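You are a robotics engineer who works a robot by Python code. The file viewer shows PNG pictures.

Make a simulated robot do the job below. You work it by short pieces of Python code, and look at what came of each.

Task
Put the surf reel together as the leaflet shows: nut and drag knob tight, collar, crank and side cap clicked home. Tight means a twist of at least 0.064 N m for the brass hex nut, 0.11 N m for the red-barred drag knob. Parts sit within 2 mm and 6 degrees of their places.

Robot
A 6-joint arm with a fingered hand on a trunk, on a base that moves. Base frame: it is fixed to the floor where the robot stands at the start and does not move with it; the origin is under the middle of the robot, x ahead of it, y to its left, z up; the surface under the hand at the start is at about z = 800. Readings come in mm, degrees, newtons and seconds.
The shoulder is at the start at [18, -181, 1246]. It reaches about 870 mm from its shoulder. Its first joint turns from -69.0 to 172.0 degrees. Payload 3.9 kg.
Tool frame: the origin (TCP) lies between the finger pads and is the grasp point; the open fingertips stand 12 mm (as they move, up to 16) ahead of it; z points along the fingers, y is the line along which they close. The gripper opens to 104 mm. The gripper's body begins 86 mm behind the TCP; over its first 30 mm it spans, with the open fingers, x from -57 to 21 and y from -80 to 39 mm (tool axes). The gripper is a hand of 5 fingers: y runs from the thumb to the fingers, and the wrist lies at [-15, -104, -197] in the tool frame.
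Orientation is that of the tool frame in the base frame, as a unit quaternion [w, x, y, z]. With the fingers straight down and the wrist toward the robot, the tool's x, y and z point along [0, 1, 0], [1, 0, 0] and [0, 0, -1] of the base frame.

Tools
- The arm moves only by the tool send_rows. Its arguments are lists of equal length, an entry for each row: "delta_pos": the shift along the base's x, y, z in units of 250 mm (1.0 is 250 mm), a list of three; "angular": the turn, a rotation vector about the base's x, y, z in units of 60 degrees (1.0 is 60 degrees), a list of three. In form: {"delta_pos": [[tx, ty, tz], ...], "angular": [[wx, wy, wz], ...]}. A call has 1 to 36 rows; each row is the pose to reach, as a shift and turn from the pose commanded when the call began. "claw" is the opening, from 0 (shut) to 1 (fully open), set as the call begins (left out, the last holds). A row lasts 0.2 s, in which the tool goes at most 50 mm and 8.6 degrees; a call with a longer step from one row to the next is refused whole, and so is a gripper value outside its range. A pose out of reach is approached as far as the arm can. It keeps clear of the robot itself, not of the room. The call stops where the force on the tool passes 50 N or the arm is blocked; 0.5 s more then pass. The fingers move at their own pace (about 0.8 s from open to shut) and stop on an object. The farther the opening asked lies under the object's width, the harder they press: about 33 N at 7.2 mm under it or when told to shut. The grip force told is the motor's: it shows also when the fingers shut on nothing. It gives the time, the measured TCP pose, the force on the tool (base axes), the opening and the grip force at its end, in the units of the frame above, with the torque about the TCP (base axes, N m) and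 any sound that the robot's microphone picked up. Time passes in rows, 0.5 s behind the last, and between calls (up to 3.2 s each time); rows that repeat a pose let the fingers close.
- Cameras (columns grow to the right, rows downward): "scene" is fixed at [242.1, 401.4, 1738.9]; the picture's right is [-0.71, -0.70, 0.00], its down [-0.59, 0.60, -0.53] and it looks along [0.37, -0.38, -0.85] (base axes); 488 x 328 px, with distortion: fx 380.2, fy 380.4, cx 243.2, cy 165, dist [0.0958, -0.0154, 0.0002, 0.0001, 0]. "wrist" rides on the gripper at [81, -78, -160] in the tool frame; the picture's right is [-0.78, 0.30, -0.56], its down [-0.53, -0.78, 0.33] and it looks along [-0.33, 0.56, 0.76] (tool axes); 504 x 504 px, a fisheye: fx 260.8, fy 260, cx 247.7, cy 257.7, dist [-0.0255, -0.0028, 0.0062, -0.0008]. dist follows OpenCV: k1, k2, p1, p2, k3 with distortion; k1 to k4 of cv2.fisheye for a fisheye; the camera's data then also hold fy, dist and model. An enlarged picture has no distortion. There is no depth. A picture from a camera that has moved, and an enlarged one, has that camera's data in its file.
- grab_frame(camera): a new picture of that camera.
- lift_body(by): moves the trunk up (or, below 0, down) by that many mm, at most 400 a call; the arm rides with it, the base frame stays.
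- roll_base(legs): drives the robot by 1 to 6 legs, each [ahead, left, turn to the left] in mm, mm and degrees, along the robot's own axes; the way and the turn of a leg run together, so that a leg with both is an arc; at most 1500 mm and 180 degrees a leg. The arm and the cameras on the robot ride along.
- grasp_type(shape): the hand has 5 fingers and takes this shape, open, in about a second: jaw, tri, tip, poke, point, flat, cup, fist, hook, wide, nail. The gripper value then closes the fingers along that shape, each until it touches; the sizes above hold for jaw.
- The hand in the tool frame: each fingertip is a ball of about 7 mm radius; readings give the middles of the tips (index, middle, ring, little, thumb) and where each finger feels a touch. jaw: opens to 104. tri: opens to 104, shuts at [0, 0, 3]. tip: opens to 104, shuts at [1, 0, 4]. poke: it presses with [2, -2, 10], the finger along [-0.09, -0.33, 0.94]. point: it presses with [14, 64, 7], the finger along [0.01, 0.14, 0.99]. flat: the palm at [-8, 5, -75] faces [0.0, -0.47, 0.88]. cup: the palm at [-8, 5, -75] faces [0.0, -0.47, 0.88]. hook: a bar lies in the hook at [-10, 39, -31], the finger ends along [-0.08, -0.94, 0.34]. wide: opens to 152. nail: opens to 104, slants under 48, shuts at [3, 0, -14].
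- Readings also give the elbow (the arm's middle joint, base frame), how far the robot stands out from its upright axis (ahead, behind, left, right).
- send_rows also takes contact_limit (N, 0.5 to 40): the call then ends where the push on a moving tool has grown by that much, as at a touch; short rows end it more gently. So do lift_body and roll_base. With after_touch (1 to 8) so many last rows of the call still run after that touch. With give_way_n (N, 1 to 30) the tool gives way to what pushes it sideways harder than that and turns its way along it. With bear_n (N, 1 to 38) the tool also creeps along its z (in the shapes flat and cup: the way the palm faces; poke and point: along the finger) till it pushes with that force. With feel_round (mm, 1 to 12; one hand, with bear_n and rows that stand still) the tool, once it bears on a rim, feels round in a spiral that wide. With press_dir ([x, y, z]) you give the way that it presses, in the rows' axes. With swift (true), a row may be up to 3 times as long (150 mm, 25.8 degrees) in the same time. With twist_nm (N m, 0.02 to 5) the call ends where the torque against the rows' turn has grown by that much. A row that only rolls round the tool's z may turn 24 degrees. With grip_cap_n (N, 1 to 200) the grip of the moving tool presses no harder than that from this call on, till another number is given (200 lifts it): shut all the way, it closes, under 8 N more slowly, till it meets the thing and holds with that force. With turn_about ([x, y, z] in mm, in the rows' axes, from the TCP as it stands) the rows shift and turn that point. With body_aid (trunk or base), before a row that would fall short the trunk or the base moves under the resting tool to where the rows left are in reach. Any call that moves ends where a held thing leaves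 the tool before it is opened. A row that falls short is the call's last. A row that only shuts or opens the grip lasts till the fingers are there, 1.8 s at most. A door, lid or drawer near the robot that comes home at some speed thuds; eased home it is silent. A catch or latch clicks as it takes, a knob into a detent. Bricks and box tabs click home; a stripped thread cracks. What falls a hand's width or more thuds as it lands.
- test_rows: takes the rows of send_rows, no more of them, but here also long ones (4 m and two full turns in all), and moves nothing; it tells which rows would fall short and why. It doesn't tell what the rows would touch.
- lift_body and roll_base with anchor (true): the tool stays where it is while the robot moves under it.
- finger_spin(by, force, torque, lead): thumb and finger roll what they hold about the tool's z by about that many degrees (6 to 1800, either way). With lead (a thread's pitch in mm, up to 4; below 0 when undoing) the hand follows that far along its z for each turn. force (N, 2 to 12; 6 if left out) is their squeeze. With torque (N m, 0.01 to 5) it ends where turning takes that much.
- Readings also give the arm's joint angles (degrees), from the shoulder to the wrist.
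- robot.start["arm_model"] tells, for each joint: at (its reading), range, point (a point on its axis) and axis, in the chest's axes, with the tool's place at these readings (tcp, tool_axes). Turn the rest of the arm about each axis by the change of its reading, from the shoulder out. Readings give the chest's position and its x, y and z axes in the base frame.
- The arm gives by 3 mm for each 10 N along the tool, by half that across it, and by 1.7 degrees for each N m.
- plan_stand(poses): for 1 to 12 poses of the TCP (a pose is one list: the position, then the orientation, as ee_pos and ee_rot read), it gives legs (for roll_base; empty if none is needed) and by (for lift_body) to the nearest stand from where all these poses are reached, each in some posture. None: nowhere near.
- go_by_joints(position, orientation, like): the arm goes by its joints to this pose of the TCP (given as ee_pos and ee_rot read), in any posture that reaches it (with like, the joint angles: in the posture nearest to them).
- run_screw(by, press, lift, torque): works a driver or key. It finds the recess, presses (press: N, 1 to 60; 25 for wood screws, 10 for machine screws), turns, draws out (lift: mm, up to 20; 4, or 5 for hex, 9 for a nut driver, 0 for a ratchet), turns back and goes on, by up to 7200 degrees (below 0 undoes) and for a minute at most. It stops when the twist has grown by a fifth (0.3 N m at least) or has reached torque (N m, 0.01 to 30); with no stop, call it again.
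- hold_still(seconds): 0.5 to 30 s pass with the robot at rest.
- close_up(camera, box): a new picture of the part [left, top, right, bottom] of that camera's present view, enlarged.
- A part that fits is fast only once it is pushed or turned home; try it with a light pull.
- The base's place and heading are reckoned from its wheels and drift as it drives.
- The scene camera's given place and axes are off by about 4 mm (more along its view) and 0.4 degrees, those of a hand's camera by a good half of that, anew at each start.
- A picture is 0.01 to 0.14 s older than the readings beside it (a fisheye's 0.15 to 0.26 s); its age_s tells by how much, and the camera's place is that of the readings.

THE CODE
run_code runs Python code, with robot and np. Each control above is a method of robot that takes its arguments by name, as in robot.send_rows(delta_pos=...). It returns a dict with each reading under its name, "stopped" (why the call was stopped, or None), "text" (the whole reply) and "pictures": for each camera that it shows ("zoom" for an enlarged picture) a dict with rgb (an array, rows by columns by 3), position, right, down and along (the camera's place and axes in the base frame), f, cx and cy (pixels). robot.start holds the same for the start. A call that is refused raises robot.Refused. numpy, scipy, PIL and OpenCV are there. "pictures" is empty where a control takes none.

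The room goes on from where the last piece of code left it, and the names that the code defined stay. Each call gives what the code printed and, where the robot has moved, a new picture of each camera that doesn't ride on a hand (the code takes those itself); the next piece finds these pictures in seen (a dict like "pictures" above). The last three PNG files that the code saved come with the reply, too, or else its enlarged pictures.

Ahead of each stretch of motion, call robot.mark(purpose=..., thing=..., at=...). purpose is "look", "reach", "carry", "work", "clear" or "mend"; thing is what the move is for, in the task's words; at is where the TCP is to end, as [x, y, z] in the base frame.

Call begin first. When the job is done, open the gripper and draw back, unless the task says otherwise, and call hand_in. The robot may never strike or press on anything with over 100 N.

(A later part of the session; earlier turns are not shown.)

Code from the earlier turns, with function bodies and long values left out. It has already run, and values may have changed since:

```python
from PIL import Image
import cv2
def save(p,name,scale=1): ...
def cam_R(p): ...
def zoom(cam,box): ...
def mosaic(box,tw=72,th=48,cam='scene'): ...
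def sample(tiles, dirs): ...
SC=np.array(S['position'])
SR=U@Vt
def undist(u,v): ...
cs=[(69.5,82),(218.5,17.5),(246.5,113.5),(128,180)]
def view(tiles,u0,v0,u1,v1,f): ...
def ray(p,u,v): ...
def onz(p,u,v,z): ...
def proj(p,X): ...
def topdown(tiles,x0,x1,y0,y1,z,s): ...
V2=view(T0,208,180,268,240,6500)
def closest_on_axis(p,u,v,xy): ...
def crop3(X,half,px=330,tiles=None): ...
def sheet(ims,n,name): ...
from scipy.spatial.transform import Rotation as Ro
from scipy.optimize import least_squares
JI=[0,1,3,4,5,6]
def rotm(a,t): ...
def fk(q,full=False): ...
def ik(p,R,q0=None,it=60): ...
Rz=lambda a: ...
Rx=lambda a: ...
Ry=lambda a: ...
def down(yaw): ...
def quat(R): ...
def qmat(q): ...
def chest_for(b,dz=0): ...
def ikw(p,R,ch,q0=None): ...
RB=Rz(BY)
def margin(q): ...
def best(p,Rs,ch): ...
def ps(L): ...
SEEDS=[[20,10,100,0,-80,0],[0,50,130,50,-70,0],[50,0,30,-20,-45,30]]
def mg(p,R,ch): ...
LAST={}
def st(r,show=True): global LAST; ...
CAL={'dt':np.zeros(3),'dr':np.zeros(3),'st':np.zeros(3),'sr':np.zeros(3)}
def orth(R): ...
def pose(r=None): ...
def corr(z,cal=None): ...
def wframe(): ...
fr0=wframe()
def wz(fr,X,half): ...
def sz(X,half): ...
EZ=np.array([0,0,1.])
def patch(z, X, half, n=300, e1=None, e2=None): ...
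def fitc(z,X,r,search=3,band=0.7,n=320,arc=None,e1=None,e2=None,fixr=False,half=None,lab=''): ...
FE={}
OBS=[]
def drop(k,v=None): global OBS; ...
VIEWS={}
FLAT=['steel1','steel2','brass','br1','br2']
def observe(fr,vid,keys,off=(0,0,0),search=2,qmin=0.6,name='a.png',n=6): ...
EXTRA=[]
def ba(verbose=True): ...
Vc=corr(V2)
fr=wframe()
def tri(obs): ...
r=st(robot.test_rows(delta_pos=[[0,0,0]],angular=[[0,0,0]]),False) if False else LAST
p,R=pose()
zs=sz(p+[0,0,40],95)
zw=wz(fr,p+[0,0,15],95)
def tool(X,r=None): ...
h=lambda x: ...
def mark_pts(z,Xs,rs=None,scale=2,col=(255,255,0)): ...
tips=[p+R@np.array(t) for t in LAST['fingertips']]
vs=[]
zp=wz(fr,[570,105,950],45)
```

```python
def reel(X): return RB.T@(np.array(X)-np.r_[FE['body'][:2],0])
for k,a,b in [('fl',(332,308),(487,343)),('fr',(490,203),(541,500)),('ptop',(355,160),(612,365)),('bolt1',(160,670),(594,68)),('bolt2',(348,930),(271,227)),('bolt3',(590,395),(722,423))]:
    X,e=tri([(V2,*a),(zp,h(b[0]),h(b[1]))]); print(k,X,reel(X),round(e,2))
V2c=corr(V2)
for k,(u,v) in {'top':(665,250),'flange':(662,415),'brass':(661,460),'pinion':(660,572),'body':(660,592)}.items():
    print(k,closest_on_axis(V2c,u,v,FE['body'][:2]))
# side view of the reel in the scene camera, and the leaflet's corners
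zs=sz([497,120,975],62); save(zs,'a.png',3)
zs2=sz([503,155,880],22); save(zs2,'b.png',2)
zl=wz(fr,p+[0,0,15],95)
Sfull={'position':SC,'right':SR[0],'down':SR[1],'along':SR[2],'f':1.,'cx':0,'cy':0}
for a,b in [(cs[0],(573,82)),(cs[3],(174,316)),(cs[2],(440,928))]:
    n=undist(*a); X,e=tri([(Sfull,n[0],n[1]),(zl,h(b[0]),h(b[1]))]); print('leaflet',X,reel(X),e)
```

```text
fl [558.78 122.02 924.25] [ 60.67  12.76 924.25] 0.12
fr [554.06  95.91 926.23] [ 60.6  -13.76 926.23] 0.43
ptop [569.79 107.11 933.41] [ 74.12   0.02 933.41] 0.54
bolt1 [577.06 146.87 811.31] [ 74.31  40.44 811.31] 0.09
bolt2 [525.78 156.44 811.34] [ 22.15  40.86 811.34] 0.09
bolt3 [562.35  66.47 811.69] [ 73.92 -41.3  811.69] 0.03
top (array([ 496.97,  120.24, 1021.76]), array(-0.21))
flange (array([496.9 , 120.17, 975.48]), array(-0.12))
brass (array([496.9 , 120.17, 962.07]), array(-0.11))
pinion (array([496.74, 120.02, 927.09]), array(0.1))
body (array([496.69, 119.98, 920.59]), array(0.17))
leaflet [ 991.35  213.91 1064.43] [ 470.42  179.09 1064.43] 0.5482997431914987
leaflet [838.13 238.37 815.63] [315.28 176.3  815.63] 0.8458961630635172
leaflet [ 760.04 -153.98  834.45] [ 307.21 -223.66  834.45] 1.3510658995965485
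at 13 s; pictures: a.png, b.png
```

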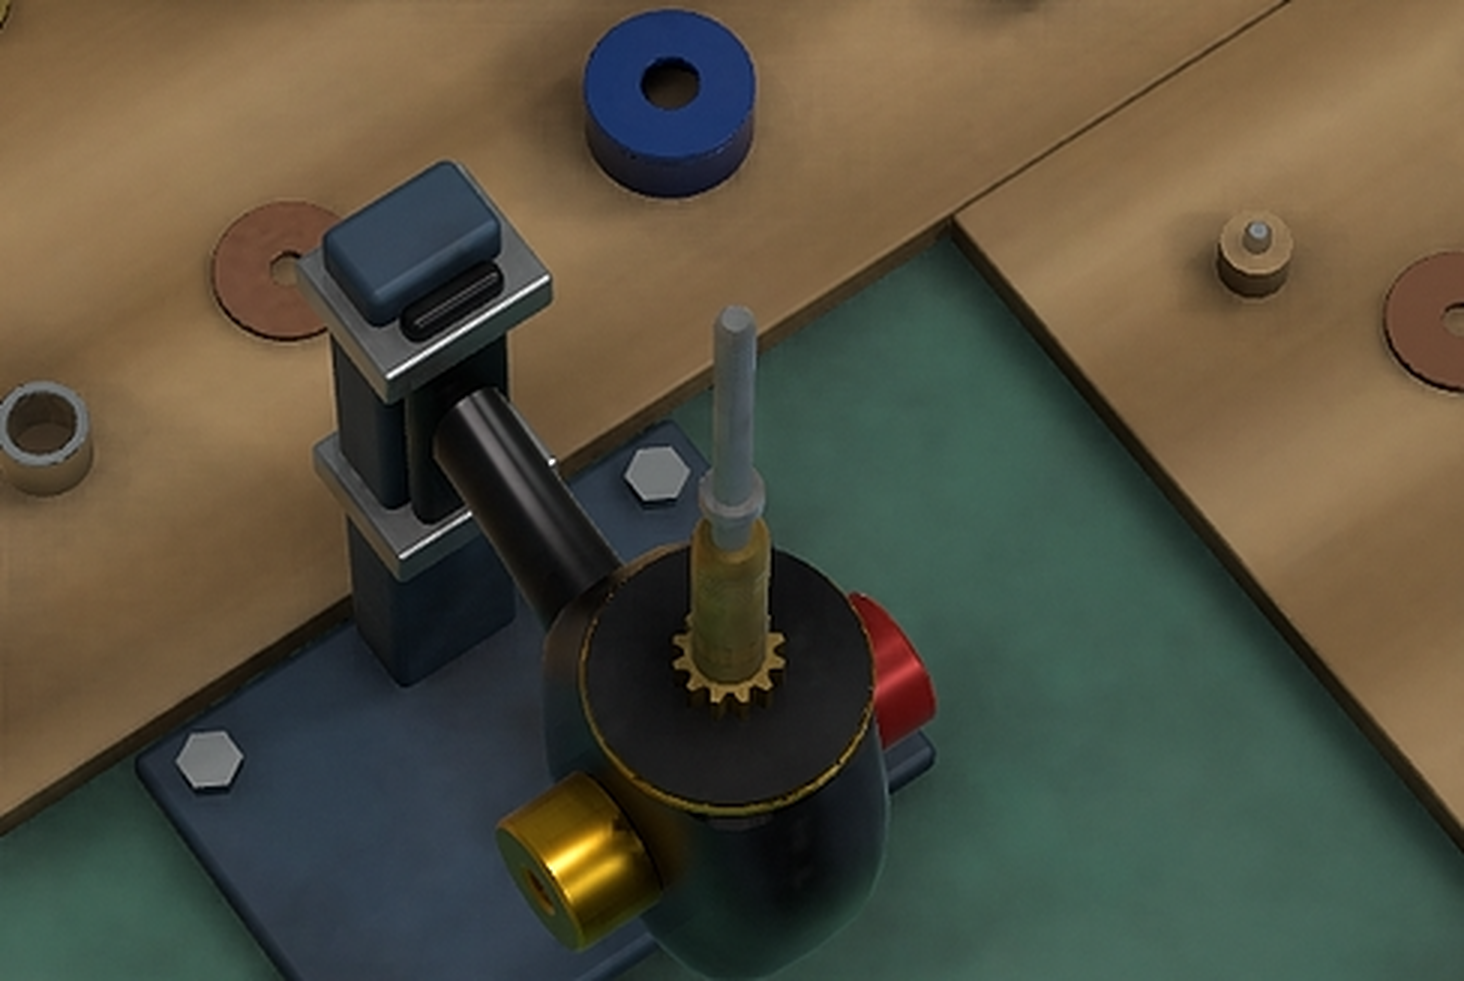

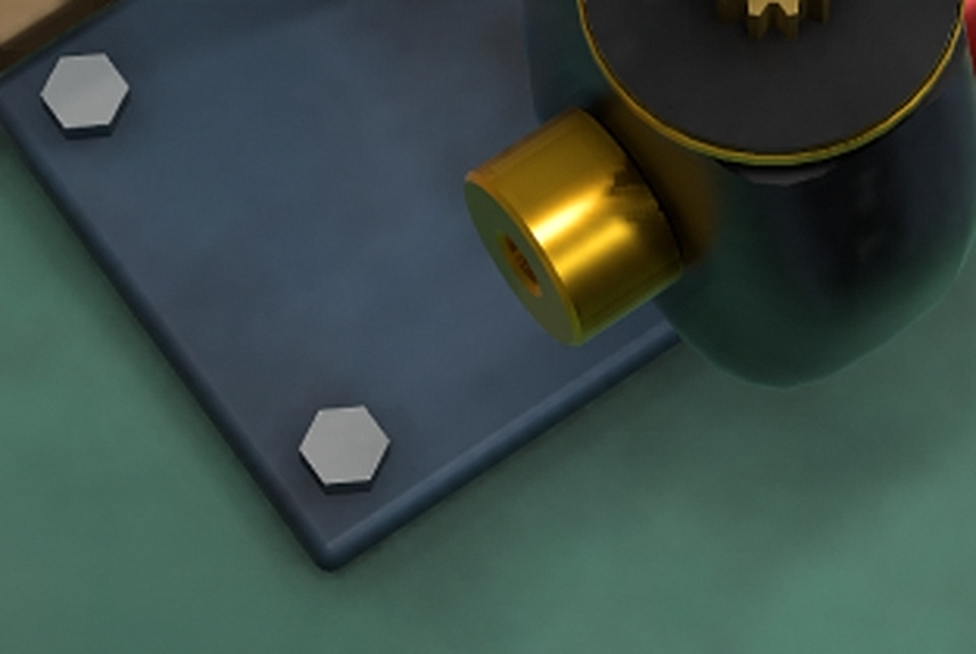

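```python
BY=-10.4; RB=Rz(BY)
def ori(yaw,tilt=0): return down(yaw)@Ry(tilt)
print('up in tool frame',ori(0,22).T@EZ)
def chest(): return np.array(LAST['chest position']),orth(np.array(LAST['chest axes']).T)
def qnow(): return np.array(LAST['joint angles'])[JI]
def hand(w,shape='tip'):
    a=w/2+7; H=[]
    def cap(p,q,r0,r1,n,lab):
        for t in np.linspace(0,1,n): H.append((np.array(p)*(1-t)+np.array(q)*t,r0*(1-t)+r1*t,lab))
    tIP=(3,-(a*0.65+20),-22); tM=(0,-(a*0.3+38),-55)
    cap((0,-a,3),tIP,7,10,4,'thumb'); cap(tIP,tM,10,14,4,'thumb'); cap(tM,(-3,-40,-90),14,18,3,'thumb')
    for i,(x,dz) in enumerate([(4,0),(-11,0),(-28,-4),(-44,-12)]):
        M=(x+(4 if i==0 else 0),32,-78+dz*0.5)
        if i==0 or shape=='jaw' or (shape=='tri' and i==1):
            Pp=(x,a*0.45+21,-36+dz); cap(((0 if shape!='tri' else 8.5) if i==0 else x,a,3+dz*1.5),Pp,7,9,5,'fing%d'%i)
        else:
            Pp=(x,28-2*i,-33+dz*1.1); cap((x+2,-3-2*i,-37+dz*1.1),Pp,8,9,4,'curl%d'%i)
        cap(Pp,M,9,11,4,'prox%d'%i)
    for x in (5,-17,-40): cap((x,22,-90),(x*0.6-6,-50,-130),16,22,5,'palm')
    cap((-15,-65,-150),(-15,-104,-197),36,48,3,'wrist'); H.append((np.array((30,-104,-197)),38,'wrist')); H.append((np.array((-60,-104,-197)),38,'wrist')); H.append((np.array((84,-83,-167)),23,'cam'))
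    return np.array([h_[0] for h_ in H],float),np.array([h_[1] for h_ in H],float),[h_[2] for h_ in H]
def W(x,y,z): return np.r_[FE['body'][:2],0]+RB@np.array([x,y,z],float)
def d_cyl(P,c,r,z0,z1):
    a=np.hypot(P[:,0]-c[0],P[:,1]-c[1])-r; b=np.maximum(z0-P[:,2],P[:,2]-z1)
    return np.hypot(np.maximum(a,0),np.maximum(b,0))+np.minimum(np.maximum(a,b),0)
def d_box(P,lo,hi):
    Q=(P-np.r_[FE['body'][:2],0])@RB; d=np.maximum(np.array(lo)-Q,Q-np.array(hi))
    return np.linalg.norm(np.maximum(d,0),axis=1)+np.minimum(d.max(1),0)
def d_seg(P,a,b,r):
    a=np.array(a,float);b=np.array(b,float); t=np.clip((P-a)@(b-a)/np.dot(b-a,b-a),0,1); return np.linalg.norm(P-a-t[:,None]*(b-a),axis=1)-r
def d_rotor(P,c,zb):
    c=np.r_[c[:2],0]; L=lambda x,y,z:c+RB@np.array([x,y,z+zb]); ds=[d_cyl(P,c,24,zb,zb+24)]
    for s in(-1,1): ds.append(d_seg(P,L(0,38*s,6),L(0,38*s,58),6))
    t=np.radians(np.linspace(-90,90,9)); B=[L(-44*np.cos(a),42*np.sin(a),54) for a in t]
    ds+=[d_seg(P,B[i],B[i+1],1.5) for i in range(8)]
    return np.min(ds,0)
ZB=811.0
ENV={'board':lambda P:P[:,2]-ZB,'post':lambda P:d_box(P,(60,-14,800),(86,14,934)),'stem':lambda P:d_box(P,(0,-7,860),(65,7,912)),
'body':lambda P:d_cyl(P,FE['body'],23,830,921),'hubs':lambda P:d_seg(P,W(0,-28,880),W(0,28,880),12),'shaft':lambda P:d_cyl(P,FE['body'],3,900,FE['top'][2]),
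'leaflet':lambda P:(np.array([315,0,815])-(P-np.r_[FE['body'][:2],0])@RB)@np.array([0.849,0,-0.529]),
'rotor':lambda P:d_rotor(P,FE['rotor'],ZB),'collar':lambda P:d_cyl(P,FE['collar'],18,ZB,FE['collar'][2]),'spool':lambda P:d_cyl(P,FE['spool'],31,ZB,FE['spool'][2]),
'crank':lambda P:np.minimum(d_cyl(P,(728,18),9,ZB,850),np.minimum(d_cyl(P,(716,-41),15,ZB,905),d_seg(P,(728,18,846),(716,-41,858),5))),
'knob':lambda P:d_cyl(P,(618,-66),18,ZB,840),'cap':lambda P:d_cyl(P,(706,-108),11,ZB,840)}
for k,r_ in [('bearing',11),('sleeve',7.3),('clutch',12.5),('bluecap',13.5),('br3',12),('white',8),('bluebear',7)]:
    ENV[k]=(lambda k,r_:(lambda P:d_cyl(P,FE[k],r_,ZB,FE[k][2])))(k,r_)
def clear(p,R,w=30,skip=(),shape='tip',top=3):
    C,rr,lab=hand(w,shape); P=C@R.T+p; out=[]
    for k,f in ENV.items():
        if k in skip: continue
        d=f(P)-rr; i=d.argmin(); out.append((round(float(d[i]),1),k,lab[i]))
    return sorted(out)[:top]
def reach(p,R,ch=None):
    ch=ch or chest(); b=None
    for s in [qnow()]+SEEDS:
        q,e=ikw(p,R,ch,s)
        if e<1: return round(float(margin(q).min())),q.round().tolist()
        if b is None or e<b[0]: b=(e,q)
    return -round(b[0]),b[1].round().tolist()
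for nm,p,w,sk,yaws in [('bearing',FE['bearing'][:3]-[0,0,0],34,('bearing','board'),(0,30,60)),('sleeve',FE['sleeve'][:3],26,('sleeve','board'),(0,40,60,80,100)),('clutch',FE['clutch'][:3],37,('clutch','board'),(-10,40,60,80)),('collar',FE['collar'][:3],48,('collar',),(-10,20,50)),('reel lo',W(0,0,935),30,('body',),(-30,-10,10,30)),('reel hi',W(0,0,1035),30,(),(-30,-10,10,30))]:
    for y in yaws: print(nm,y,reach(p,ori(y,22)),clear(p,ori(y,22),w,sk))
```

```text
up in tool frame [ 0.37  0.   -0.93]
bearing 0 (21, [16.0, -2.0, 72.0, -4.0, -46.0, 38.0]) [(3.8, 'shaft', 'wrist'), (4.3, 'bluebear', 'fing0'), (22.0, 'post', 'wrist')]
bearing 30 (29, [23.0, 6.0, 68.0, 30.0, -55.0, -4.0]) [(12.8, 'bluebear', 'fing0'), (23.0, 'post', 'wrist'), (26.7, 'rotor', 'prox3')]
bearing 60 (33, [41.0, 10.0, 39.0, 49.0, -67.0, -44.0]) [(21.9, 'rotor', 'prox3'), (24.1, 'bluebear', 'curl2'), (51.8, 'clutch', 'thumb')]
sleeve 0 (39, [3.0, 16.0, 86.0, 15.0, -47.0, 35.0]) [(-9.4, 'post', 'thumb'), (6.1, 'shaft', 'wrist'), (11.6, 'stem', 'thumb')]
sleeve 40 (48, [15.0, 25.0, 72.0, 58.0, -61.0, -21.0]) [(11.6, 'br3', 'fing0'), (14.9, 'clutch', 'fing0'), (17.4, 'post', 'thumb')]
sleeve 60 (41, [28.0, 25.0, 54.0, 64.0, -74.0, -46.0]) [(8.1, 'clutch', 'fing0'), (14.3, 'br3', 'fing0'), (19.4, 'collar', 'curl3')]
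sleeve 80 (-12, [54.0, 21.0, 10.0, 55.0, -80.0, -80.0]) [(2.3, 'clutch', 'fing0'), (12.0, 'collar', 'curl3'), (15.8, 'br3', 'curl2')]
sleeve 100 (-40, [50.0, 19.0, 22.0, 48.0, -93.0, -88.0]) [(-0.3, 'clutch', 'fing0'), (15.8, 'br3', 'curl2'), (17.9, 'collar', 'curl3')]
clutch -10 (30, [4.0, 7.0, 85.0, -4.0, -48.0, 49.0]) [(-29.5, 'shaft', 'wrist'), (-24.4, 'post', 'palm'), (-1.7, 'stem', 'palm')]
clutch 40 (44, [15.0, 21.0, 75.0, 52.0, -61.0, -17.0]) [(2.2, 'post', 'thumb'), (15.6, 'br3', 'curl2'), (20.7, 'sleeve', 'curl2')]
clutch 60 (41, [27.0, 21.0, 58.0, 59.0, -74.0, -42.0]) [(11.9, 'sleeve', 'thumb'), (15.6, 'br3', 'curl2'), (17.1, 'post', 'thumb')]
clutch 80 (-2, [49.0, 18.0, 20.0, 55.0, -80.0, -73.0]) [(2.6, 'sleeve', 'thumb'), (18.7, 'br3', 'curl2'), (27.2, 'collar', 'curl3')]
collar -10 (36, [22.0, 13.0, 64.0, 6.0, -44.0, 43.0]) [(9.7, 'br3', 'thumb'), (17.2, 'board', 'thumb'), (35.9, 'rotor', 'fing0')]
collar 20 (44, [30.0, 21.0, 54.0, 44.0, -50.0, -6.0]) [(16.1, 'br3', 'thumb'), (17.2, 'board', 'thumb'), (21.8, 'rotor', 'fing0')]
collar 50 (-24, [41.0, 23.0, 39.0, 57.0, -65.0, -43.0]) [(11.8, 'rotor', 'fing0'), (17.2, 'board', 'thumb'), (30.2, 'br3', 'thumb')]
reel lo -30 (18, [-15.0, -5.0, 124.0, -25.0, -72.0, 63.0]) [(11.6, 'shaft', 'curl1'), (13.2, 'stem', 'fing0'), (31.0, 'post', 'fing0')]
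reel lo -10 (16, [-18.0, 9.0, 128.0, -4.0, -69.0, 52.0]) [(11.6, 'shaft', 'curl1'), (13.2, 'stem', 'fing0'), (29.1, 'post', 'fing0')]
reel lo 10 (16, [-20.0, 26.0, 128.0, 19.0, -62.0, 43.0]) [(11.6, 'shaft', 'curl1'), (13.3, 'stem', 'fing0'), (28.7, 'post', 'curl2')]
reel lo 30 (19, [-19.0, 40.0, 125.0, 43.0, -57.0, 26.0]) [(11.6, 'shaft', 'curl1'), (14.8, 'stem', 'fing0'), (20.8, 'post', 'curl2')]
reel hi -30 (7, [-4.0, -7.0, 137.0, -26.0, -93.0, 52.0]) [(14.6, 'shaft', 'thumb'), (98.6, 'post', 'fing0'), (104.2, 'body', 'thumb')]
reel hi -10 (3, [-10.0, 14.0, 141.0, 1.0, -91.0, 54.0]) [(14.6, 'shaft', 'fing0'), (98.3, 'post', 'fing0'), (104.2, 'body', 'thumb')]
reel hi 10 (3, [-19.0, 47.0, 141.0, 26.0, -70.0, 63.0]) [(14.6, 'shaft', 'thumb'), (99.0, 'post', 'fing0'), (104.2, 'body', 'thumb')]
reel hi 30 (-3, [-29.0, 77.0, 135.0, 42.0, -39.0, 62.0]) [(14.6, 'shaft', 'fing0'), (100.6, 'post', 'fing0'), (104.2, 'body', 'thumb')]
at 13 s; pictures: none, as the robot has not moved
```

```python
def rv(R): return Ro.from_matrix(R).as_rotvec()
def plan(wps,v=40,wv=7.5,blend=25,ease=True,start=None):
    p0,R0=start or pose()
    Pn=[p0]+[np.array(w[0],float) for w in wps]; Rn=[R0]
    for w in wps: Rn.append(Rn[-1] if w[1] is None else w[1])
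    X=np.array([np.r_[p,np.degrees(rv(R@R0.T))*v/wv] for p,R in zip(Pn,Rn)])
    nrm=lambda d:max(np.linalg.norm(d[:3]),np.linalg.norm(d[3:]))
    pts=[X[0]]
    for i in range(1,len(X)-1):
        la,lb=nrm(X[i]-X[i-1]),nrm(X[i+1]-X[i]); bl=wps[i-1][2] if len(wps[i-1])>2 else blend
        a=X[i]+(X[i-1]-X[i])*min(0.5,bl/max(la,1e-6)); b=X[i]+(X[i+1]-X[i])*min(0.5,bl/max(lb,1e-6))
        pts+=[(1-t)**2*a+2*t*(1-t)*X[i]+t*t*b for t in np.linspace(0,1,9)]
    pts.append(X[-1]); pts=np.array(pts); s=np.r_[0,np.cumsum([nrm(d)+1e-9 for d in np.diff(pts,axis=0)])]
    n=max(1,int(np.ceil(s[-1]/v)))
    if ease and s[-1]>3:
        while True:
            wgt=np.ones(n)
            if n>=2: wgt[0]=0.5; wgt[-1]=0.3
            if n>=4: wgt[-2]=0.65
            if s[-1]/wgt.sum()*wgt.max()<=v: break
            n+=1
    else: wgt=np.ones(n)
    u=np.cumsum(wgt)/wgt.sum()*s[-1]
    Y=np.stack([np.interp(u,s,pts[:,k]) for k in range(6)],-1)
    return [(y[:3],Ro.from_rotvec(np.radians(y[3:]*wv/v)).as_matrix()@R0) for y in Y]
def rows(path):
    p0,R0=pose()
    return dict(delta_pos=[((p-p0)/250).tolist() for p,R in path],angular=[(np.degrees(rv(R@R0.T))/60).tolist() for p,R in path])
def check(path,w=30,skip=(),shape='tip'):
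    best={}; q=qnow(); ch=chest(); mm=99; me=0; dq=0
    for i,(p,R) in enumerate(path):
        for d,k,l in clear(p,R,w,skip,shape,4):
            if k not in best or d<best[k][0]: best[k]=(d,k,l,i)
        q2,e=ikw(p,R,ch,q); dq=max(dq,np.abs(q2-q).max()); q=q2; mm=min(mm,margin(q).min()); me=max(me,e)
    cl=sorted(best.values())[:4]
    print('rows',len(path),'clear',cl,'jmargin',round(mm,1),'ikerr',round(me,1),'dq',round(dq))
    return cl[0][0],me
def go(wps,w=None,skip=(),shape=None,v=40,wv=7.5,blend=25,minclear=1.0,hold=0,ease=True,chk=True,**kw):
    path=plan(wps,v,wv,blend,ease); path+=[path[-1]]*hold
    if chk:
        c,e=check(path,w if w is not None else LAST['gripper_width'],skip,shape or LAST['shape'])
        assert c>=minclear,'clearance'
        t=robot.test_rows(**rows(path))
        if 'short' in t['text'] and 'no row' not in t['text'].lower(): print('TEST:',t['text'])
        assert e<3 or kw.pop('force',False),'reach'
    if w is not None: kw['claw']=float(np.clip(w/104,0,1))
    r=st(robot.send_rows(**rows(path),**kw)); print('   err',pose()[0]-path[-1][0],np.degrees(rv(pose()[1]@path[-1][1].T)))
    return r
r=st(robot.hold_still(seconds=0.5)) if False else LAST
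tgt=FE['bearing'][:3]+[0,0,45]
path=plan([(tgt,ori(45,22))]); check(path,36); print(robot.test_rows(**rows(path))['text'])
```

```text
rows 11 clear [(37.5, 'bearing', 'fing0', 10), (41.6, 'rotor', 'curl3', 10), (49.9, 'bluebear', 'fing0', 10), (50.1, 'board', 'fing0', 10)] jmargin 15.8 ikerr 0.0 dq 5
every row is in reach
fingertips at the last pose, as now bent (base frame): [[678.0, 314.0, 871.0], [653.0, 252.0, 913.0], [664.0, 237.0, 915.0], [672.0, 227.0, 917.0], [595.0, 231.0, 871.0]]
at 15 s; pictures: scene
```

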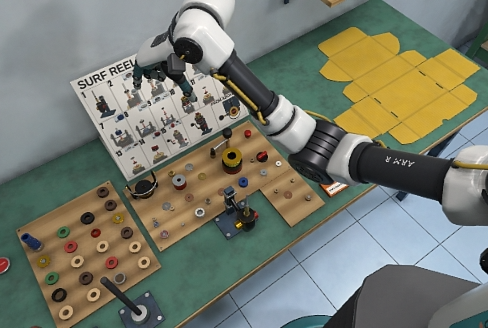

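```python
def go(wps,w=None,skip=(),shape=None,v=40,wv=7.5,blend=25,minclear=1.0,hold=0,ease=True,chk=True,**kw):
    path=plan(wps,v,wv,blend,ease); path+=[path[-1]]*hold
    if chk:
        c,e=check(path,w if w is not None else LAST['gripper_width'],skip,shape or LAST['shape'])
        assert c>=minclear,'clearance'
        t=robot.test_rows(**rows(path))['text']
        assert 'every row is in reach' in t,t
    if w is not None: kw['claw']=float(np.clip(w/104,0,1))
    r=st(robot.send_rows(**rows(path),**kw)); print('   err',pose()[0]-path[-1][0],np.degrees(rv(pose()[1]@path[-1][1].T)))
    return r
robot.mark(purpose='reach',thing='red bearing',at=[640,272,821])
r=go([(tgt,ori(45,22))],w=36); print(r['text'])
```

```text
rows 11 clear [(37.5, 'bearing', 'fing0', 10), (41.6, 'rotor', 'curl3', 10), (49.9, 'bluebear', 'fing0', 10), (50.1, 'board', 'fing0', 10)] jmargin 15.8 ikerr 0.0 dq 5
t 18.5 p [638.  273.8 873.1] z [-0.265, 0.263, -0.928] yaw 45.1 F [0.1, 0.9, 0.1] T [0.0, 0.0, 0.02] w 34.3 gf 0.0  
   > joints allow a turn about the tool's z of: [110.0, -40.0]
   err [-1.61  1.97  2.19] [-0.11  0.01  0.09]
time: 18.5
ee_pos: [638.0, 273.8, 873.1]
ee_rot: [-0.176, 0.375, 0.907, 0.072]
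force: [0.1, 0.9, 0.1]
torque: [0.0, 0.0, 0.02]
gripper_width: 34.3
grasp_force: 0.0
shape: tip
fingertips: [[-0.3, 24.6, 4.5], [-9.1, -3.4, -47.9], [-25.7, -6.9, -55.1], [-35.7, -8.2, -62.0], [-0.5, -25.5, 2.8]]
joint angles: [27.6, 9.3, 0.0, 70.1, 39.5, -69.0, -16.1]
elbow: [325.7, 58.2, 1074.7]
joints allow a turn about the tool's z of: [110.0, -40.0]
trunk travel left (down, up): [-451.0, 7.0]
robot x, y, heading: [45.6, 177.8, 28.6]
stands out: [624.0, 299.0, 284.0, 364.0]
chest position: [20.5, 160.0, 1346.1]
chest axes: [[0.8788, 0.4773, -0.0015], [-0.4773, 0.8788, 0.0024], [0.0025, -0.0014, 1.0]]
at 19 s; pictures: scene
```

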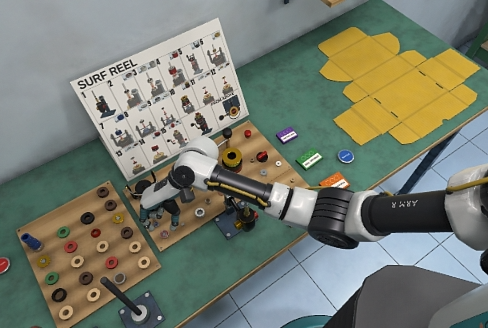

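```python
fr=wframe(); save(fr,'b.png',2); print(fr['position'],pose()[0]+pose()[1]@[81,-78,-160])
observe(fr,'w1',['bearing','bluebear','steel2','clutch','s3','s2','br3','sleeve','collar','rotor','brass','steel1'],search=3.5)
ba()
```

```text
[ 572.5  231.2 1052.9] [ 572.21  229.6  1051.88]
bearing [-0.14  1.02  0.  ] 9.32 0.81 
bluebear [-0.18  1.01  0.  ] 5.8 0.7 
steel2 [-0.21  0.92  0.  ] 11.58 0.64 
clutch [0.06 1.25 0.  ] 12.41 0.96 
s3 [-0.1  1.   0. ] 2.41 0.99 
s2 [ 1.81 -1.78  0.  ] 2.06 0.73 
br3 [0.07 1.38 0.  ] 11.88 0.73 
sleeve [0.1  1.18 0.  ] 6.98 0.89 
collar [-3.83 -3.47  0.  ] 18.11 0.54 REJ
rotor [-2.47 -2.28  0.  ] 23.37 0.62 
brass [0.21 1.21 0.  ] 11.9 0.81 
steel1 [-2.5   0.24  0.  ] 11.49 0.53 REJ
wrist dt [1.91 0.23 0.3 ] +- [1.69 1.52 1.39] dr mrad [1.   1.16 1.73] +- [1.39 1.89 2.35]
scene [-3.27 -2.48  1.52] [ 0.73  2.57 -3.73] rms 0.419
  big s2 s0 [ 0.68 -1.48]
  big rotor w0 [0.16 0.46]
  big s2 w1 [-0.62 -1.81]
  big rotor w1 [-0.1  -3.13]
   bearing [638.11 273.99 825.53   9.38] +- [1.81 1.67 1.99]
   bluebear [677.83 269.93 816.53   5.8 ] +- [1.89 1.72 2.03]
   bluecap [601.29  23.8  824.9   13.39] +- [1.66 1.97 2.18]
   body [495.04 122.23 920.95  19.  ] +- [1.48 1.65 1.9 ]
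   br1 [624.93  84.44 813.33  11.95] +- [1.73 1.91 2.09]
   br2 [488.88 -35.86 813.32  11.95] +- [1.56 1.94 2.09]
   br3 [673.31 160.4  822.05  11.95] +- [1.82 1.84 2.05]
   brass [701.31  89.08 813.37  11.95] +- [1.85 2.01 2.09]
   clutch [619.58 170.06 822.55  12.42] +- [1.72 1.76 2.03]
   collar [725.68 148.44 837.7   17.85] +- [1.91 1.92 2.15]
   rotor [777.13 227.92 835.09  23.39] +- [2.08 1.89 2.1 ]
   s1 [ 742.38 -142.88  812.52    2.42] +- [1.94 2.58 2.6 ]
   s2 [815.84 263.58 816.02   2.42] +- [2.25 1.92 2.4 ]
   s3 [619.96 300.77 813.01   2.53] +- [1.81 1.64 1.98]
   s4 [ 544.9  -108.98  809.      2.74] +- [ 4.74 15.89 30.  ]
   sleeve [629.36 132.02 822.98   7.02] +- [1.72 1.83 2.03]
   spool [665.28   3.89 864.18  12.54] +- [1.74 2.07 2.17]
   steel1 [750.29  93.49 813.34  11.95] +- [1.96 2.07 2.09]
   steel2 [700.68 217.62 813.31  11.95] +- [1.92 1.81 2.08]
   top [ 495.34  122.06 1021.04    1.7 ] +- [1.45 1.61 1.8 ]
   white [571.96 -89.84 821.34   7.93] +- [1.66 2.16 2.26]
{'w0': [0.04, 0.03, -0.03, -0.02, -0.18, -0.52], 'w1': [-0.03, -0.03, 0.03, 0.09, 0.12, 0.48]}
at 19 s; pictures: b.png, a.png
```

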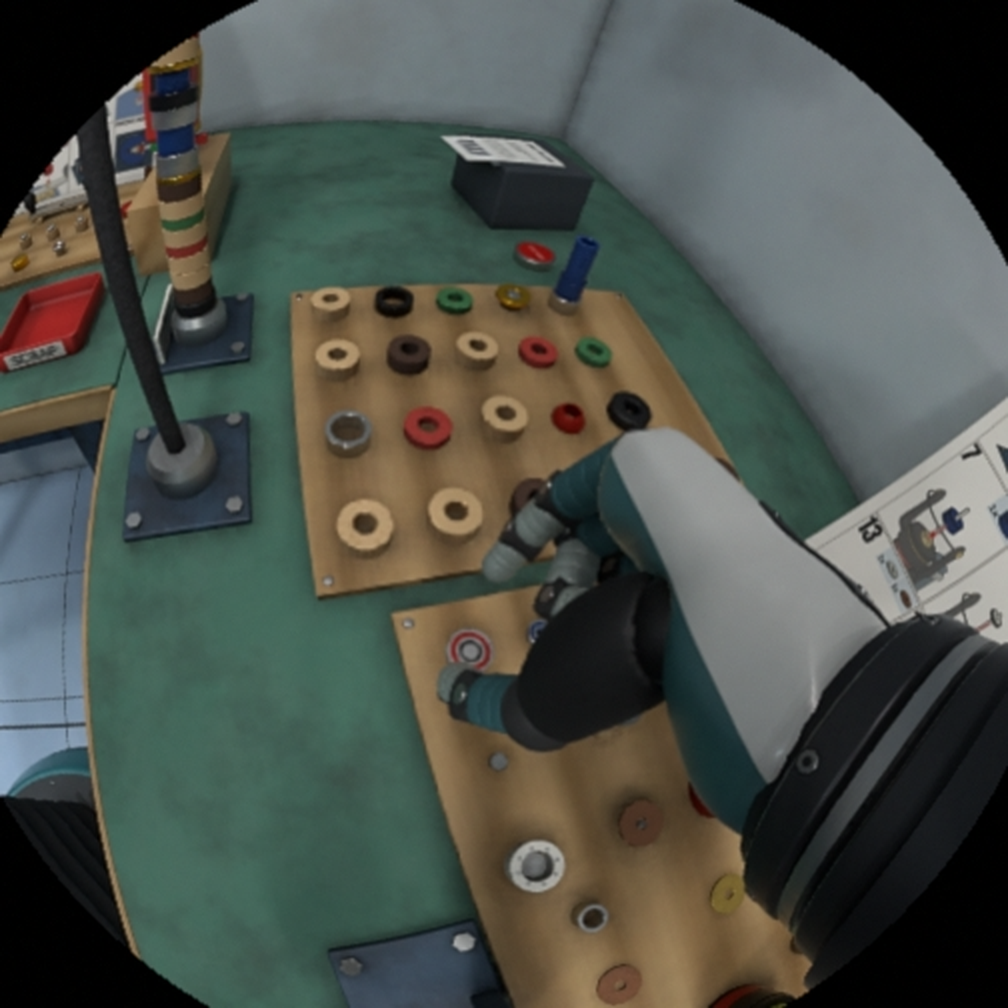

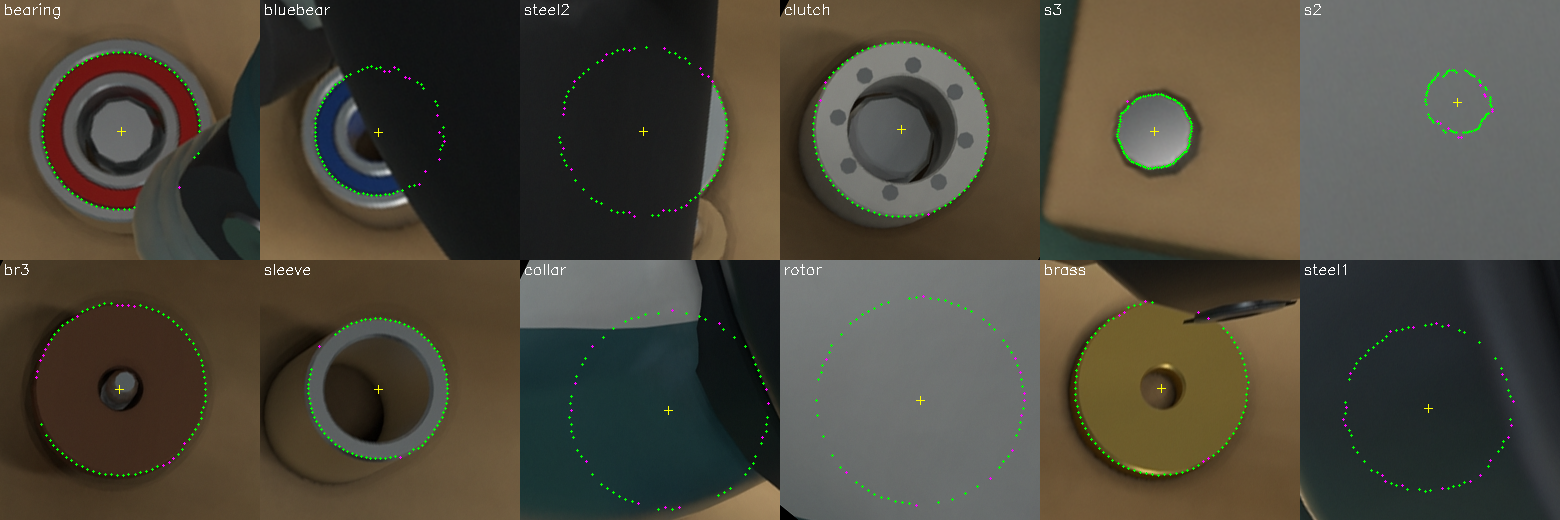

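```python
for k in ['s2','rotor','steel2','bluebear']: drop(k,'w1')
g=robot.grab_frame(camera='wrist'); print(g.keys()); print(g['text']); 
z=g['pictures']['wrist']; print(z['position'],z['right'].tolist(),z['down'].tolist(),z['along'].tolist())
for f_,nm in [(robot.start['pictures'].get('wrist'),'start'),(fr0,'fr0'),(fr,'fr')]:
    if f_ is None: continue
    p,R=f_['tool']; print(nm,R.T@(f_['position']-p),(cam_R(f_)@R).round(4).tolist())
ba()
```

```text
dict_keys(['stopped', 'text', 'taken', 'pictures'])
taken
[ 572.5  231.2 1052.9] [0.8673, -0.4445, 0.224] [-0.286, -0.8134, -0.5065] [0.4074, 0.3752, -0.8327]
Traceback (most recent call last):
  File "code25", line 7, in <module>
    p,R=f_['tool']; print(nm,R.T@(f_['position']-p),(cam_R(f_)@R).round(4).tolist())
        ~~^^^^^^^^
KeyError: 'tool'
at 19 s; pictures: none, as the robot has not moved
```

```python
s0=robot.start['pictures']['wrist']; prs=[(s0,pose(robot.start)),(fr0,fr0['tool']),(fr,fr['tool'])]
for f_,(p,R) in prs: print(R.T@(f_['position']-p),(cam_R(f_)@R).round(4).tolist())
ba()
```

```text
[  80.45  -79.85 -160.15] [[-0.775, 0.2953, -0.5588], [-0.5357, -0.7761, 0.3327], [-0.3354, 0.5572, 0.7597]]
[  80.56  -78.08 -160.96] [[-0.776, 0.2963, -0.5567], [-0.5347, -0.7775, 0.3315], [-0.3346, 0.5549, 0.7617]]
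[  82.24  -76.66 -160.6 ] [[-0.7771, 0.2972, -0.5548], [-0.5344, -0.7773, 0.332], [-0.3326, 0.5545, 0.7629]]
wrist dt [ 0.74 -0.15 -0.35] +- [1.5  1.52 1.39] dr mrad [-1.29  0.89  0.56] +- [1.38 1.89 2.3 ]
scene [-3.02 -4.96  3.01] [ 1.7   2.61 -1.03] rms 0.045
   bearing [639.16 273.19 825.99   9.38] +- [1.71 1.59 1.88]
   bluebear [678.92 269.23 817.17   5.8 ] +- [1.78 1.64 1.96]
   bluecap [602.73  23.   825.5   13.39] +- [1.61 1.83 2.1 ]
   body [496.18 121.13 921.65  19.  ] +- [1.43 1.54 1.83]
   br1 [626.31  83.65 813.75  11.95] +- [1.66 1.78 2.01]
   br2 [490.49 -36.91 813.73  11.95] +- [1.54 1.8  2.01]
   br3 [674.47 159.62 822.47  11.95] +- [1.72 1.73 1.96]
   brass [702.55  88.33 813.78  11.95] +- [1.76 1.86 2.  ]
   clutch [620.72 169.27 822.96  12.42] +- [1.64 1.65 1.95]
   collar [726.99 147.87 838.06  17.85] +- [1.81 1.8  2.08]
   rotor [778.51 227.99 835.45  23.39] +- [1.95 1.78 2.06]
   s1 [ 744.03 -143.12  813.57    2.42] +- [1.89 2.37 2.54]
   s2 [818.48 264.37 812.62   2.42] +- [2.07 1.83 2.11]
   s3 [621.03 300.02 813.32   2.53] +- [1.7  1.57 1.88]
   s4 [ 546.56 -110.04  809.      2.74] +- [ 4.64 15.85 30.  ]
   sleeve [630.54 131.22 823.28   7.02] +- [1.64 1.71 1.95]
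   spool [666.64   3.29 865.09  12.54] +- [1.68 1.91 2.12]
   steel1 [751.74  92.95 813.75  11.95] +- [1.86 1.92 2.01]
   steel2 [701.92 217.06 813.75  11.95] +- [1.81 1.71 2.  ]
   top [ 496.42  120.93 1021.98    1.7 ] +- [1.41 1.49 1.75]
   white [573.63 -90.65 821.93   7.93] +- [1.62 1.99 2.19]
{'w0': [0.01, 0.04, -0.0, -0.03, 0.0, 0.17], 'w1': [-0.0, -0.03, -0.0, 0.04, 0.05, -0.2]}
at 19 s; pictures: none, as the robot has not moved
```

```python
for z in (fr0,zw,zp,zl): print(z['position'],z['along'].tolist(),z['right'].tolist())
print([ (k,o['cam']['position'].tolist()) for k,v,o in OBS if v=='w0'][-4:])
print([ (k,o['cam']['position'].tolist()) for k,v,o in OBS if v=='w1'][-4:])
for r_ in (robot.start,LAST):
    q=np.array(r_['joint angles'])[JI]; pc,Rc=fk(q); C=np.array(r_['chest axes']).T; print(np.array(r_['chest position'])+C@pc, r_['ee_pos'])
```

```text
[ 621.8  160.9 1326.4] [0.6447, -0.0277, -0.764] [0.6326, -0.5417, 0.5534]
[ 622.2  159.3 1325.6] [0.6457, -0.0283, -0.7631] [0.6318, -0.5415, 0.5547]
[ 622.2  159.3 1325.7] [0.6457, -0.0282, -0.7631] [0.6318, -0.5415, 0.5547]
[ 622.2  159.3 1325.7] [0.6457, -0.0283, -0.7631] [0.6318, -0.5415, 0.5547]
[('s3', [621.8, 160.9, 1326.4]), ('s4', [621.8, 160.9, 1326.4]), ('top', [622.2, 159.3, 1325.7]), ('body', [622.2, 159.3, 1325.7])]
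[('s3', [572.5, 231.2, 1052.9]), ('br3', [572.5, 231.2, 1052.9]), ('sleeve', [572.5, 231.2, 1052.9]), ('brass', [572.5, 231.2, 1052.9])]
[ 575.6  -365.98 1068.23] [577.3, -370.2, 1064.9]
[635.67 275.63 875.09] [638.0, 273.8, 873.1]
at 19 s; pictures: none, as the robot has not moved
```

```python
vs=[]
for k in ['steel1','brass','collar','spool','rotor']:
    o=fitc(zw,FE[k][:3],FE[k][3],search=3,band=0.8,lab=k); vs.append(o['vis'])
    o0=[x[2] for x in OBS if x[0]==k and x[1]=='w0'][0]; c0=o0['cam']; c1=o['cam']
    n0=np.array([(o0['uv'][0]-c0['cx'])/c0['f'],(o0['uv'][1]-c0['cy'])/c0['f']]); n1=np.array([(o['uv'][0]-c1['cx'])/c1['f'],(o['uv'][1]-c1['cy'])/c1['f']])
    print(k,'apparent shift with stated poses',o['C']-FE[k][:3],' real image shift (mm)',(n1-n0)*420)
sheet(vs,5,'a.png')
```

```text
steel1 apparent shift with stated poses [ 0.72 -0.49  0.  ]  real image shift (mm) [-0.85 -0.94]
brass apparent shift with stated poses [ 1.16 -0.91  0.  ]  real image shift (mm) [-0.3  -0.89]
collar apparent shift with stated poses [ 0.65 -0.4   0.  ]  real image shift (mm) [-1.05 -1.05]
spool apparent shift with stated poses [ 0.89 -0.29  0.  ]  real image shift (mm) [-0.89 -1.3 ]
rotor apparent shift with stated poses [ 0.65 -0.63  0.  ]  real image shift (mm) [-0.91 -0.96]
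at 19 s; pictures: a.png
```

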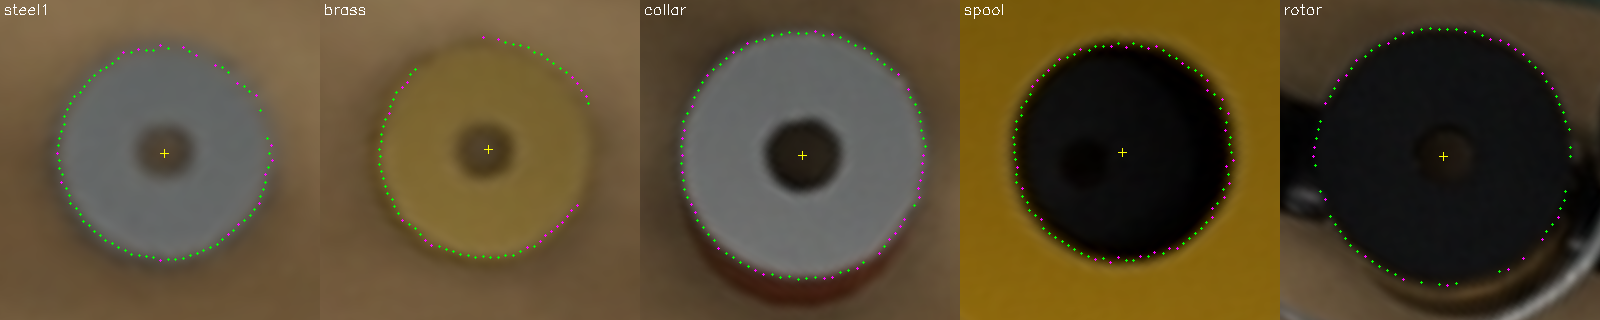

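```python
CT=np.array([81.,-78.2,-160.4]); CR=orth(np.mean([cam_R(f_)@R for f_,(p,R) in prs],0)); print(CR.round(4).tolist())
def camtool(z):
    R=orth(cam_R(z)).T@CR; return np.array(z['position'])-R@CT,R
def wframe():
    z=dict(robot.grab_frame(camera='wrist')['pictures']['wrist']); z['tool']=camtool(z); return z
fr=wframe(); p,R=fr['tool']; print(p,pose()[0])
tips=[p+R@np.array(t) for t in LAST['fingertips']]
sheet([mark_pts(wz(fr,tips[0],16),[tips[0]],[7],1),mark_pts(wz(fr,tips[4],16),[tips[4]],[7],1),mark_pts(sz(tips[0],16),[tips[0]],[7],1),mark_pts(sz(tips[4],16),[tips[4]],[7],1)],2,'a.png')
Image.fromarray(mark_pts(sz(p+[0,0,10],70),tips,[7]*5,3)).save('b.png')
```

```text
[[-0.776, 0.2963, -0.5568], [-0.5349, -0.7769, 0.3321], [-0.3342, 0.5555, 0.7614]]
[637.88 275.79 873.62] [638.  273.8 873.1]
at 19 s; pictures: a.png, b.png
```

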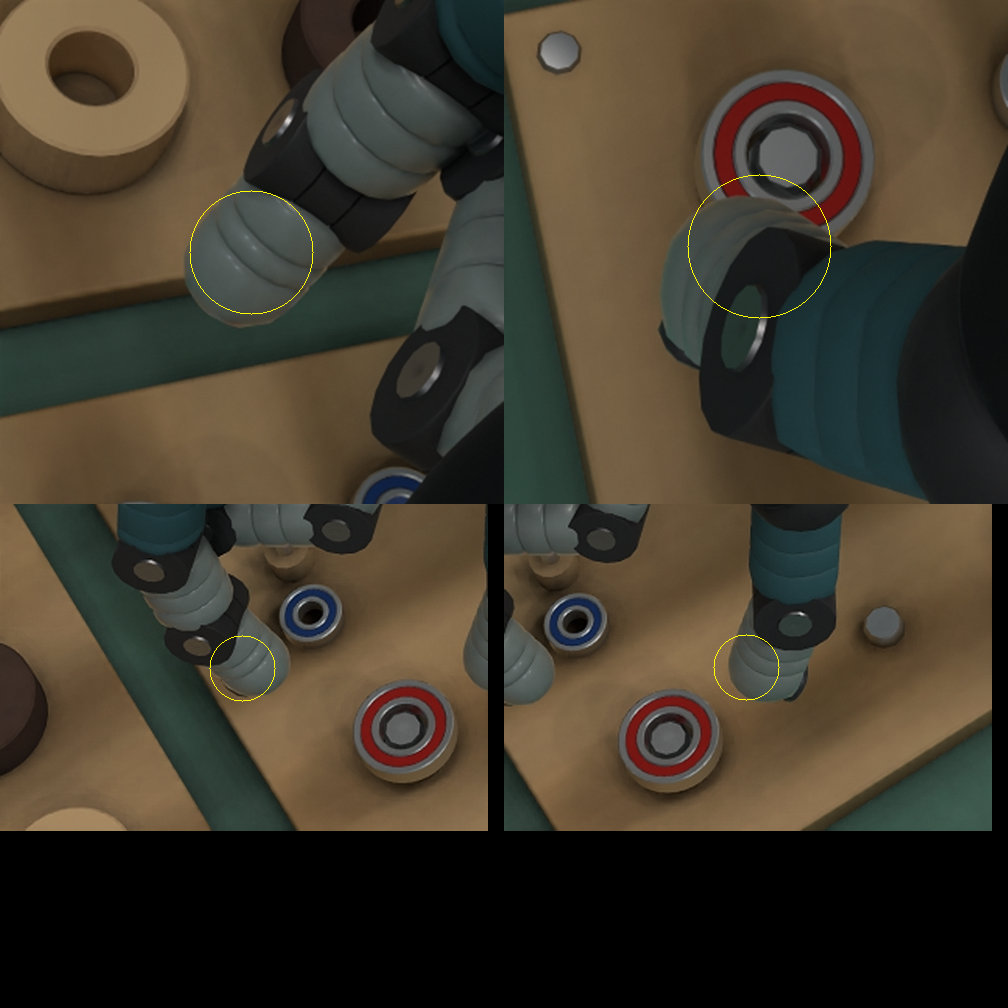

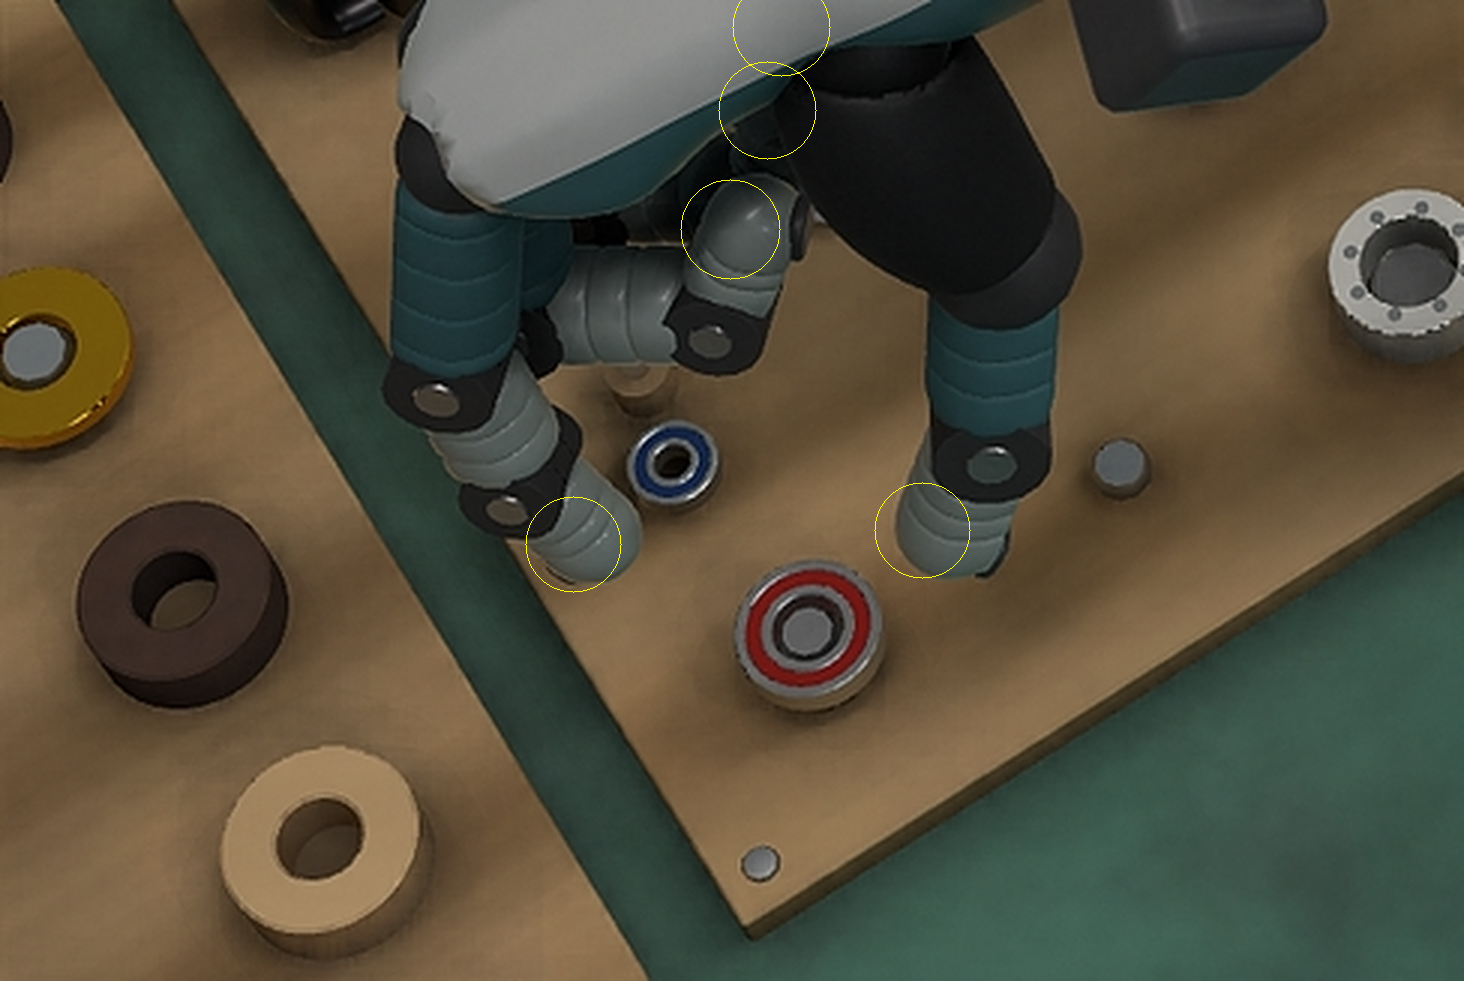

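```python
TOBS=[]  # (view id, tool point, obs)
def fitball(z,X,r,arc,search=1.2,lab=''):
    c=corr(z); d=np.array(X)-c['position']; d/=np.linalg.norm(d); e1=c['right']-d*(c['right']@d); e1/=np.linalg.norm(e1); e2=np.cross(d,e1)
    return fitc(z,X,r,search=search,band=0.6,arc=arc,e1=e1,e2=e2,lab=lab,half=12)
def shift(z,X,du,dv):
    c=corr(z); return np.array(X)+c['right']*du+c['down']*dv
vs=[]
zi=wz(fr,tips[0],16); zt=wz(fr,tips[4],16); si=sz(tips[0],16); stt=sz(tips[4],16)
for z,i,du,dv,arc in [(zi,0,-0.6,1.2,[(45,215)]),(zt,4,-1.5,2.3,[(200,310)]),(si,0,2.7,-1.4,[(-40,100)]),(stt,4,3.2,-0.3,[(95,200)])]:
    o=fitball(z,shift(z,tips[i],du,dv),7.0,arc); vs.append(o['vis']); print(i,R.T@(o['C']-tips[i]),o['r'],o['q'])
sheet(vs,4,'a.png')
```

```text
0 [-0.24 -1.35  0.85] 6.860520631141092 1.0
4 [-0.4  -2.97  1.66] 7.877309914324707 0.8108108108108109
0 [-0.72 -2.99 -0.96] 6.710677197378978 1.0
4 [-0.52 -3.85 -0.44] 7.679033979917538 1.0
at 19 s; pictures: a.png
```

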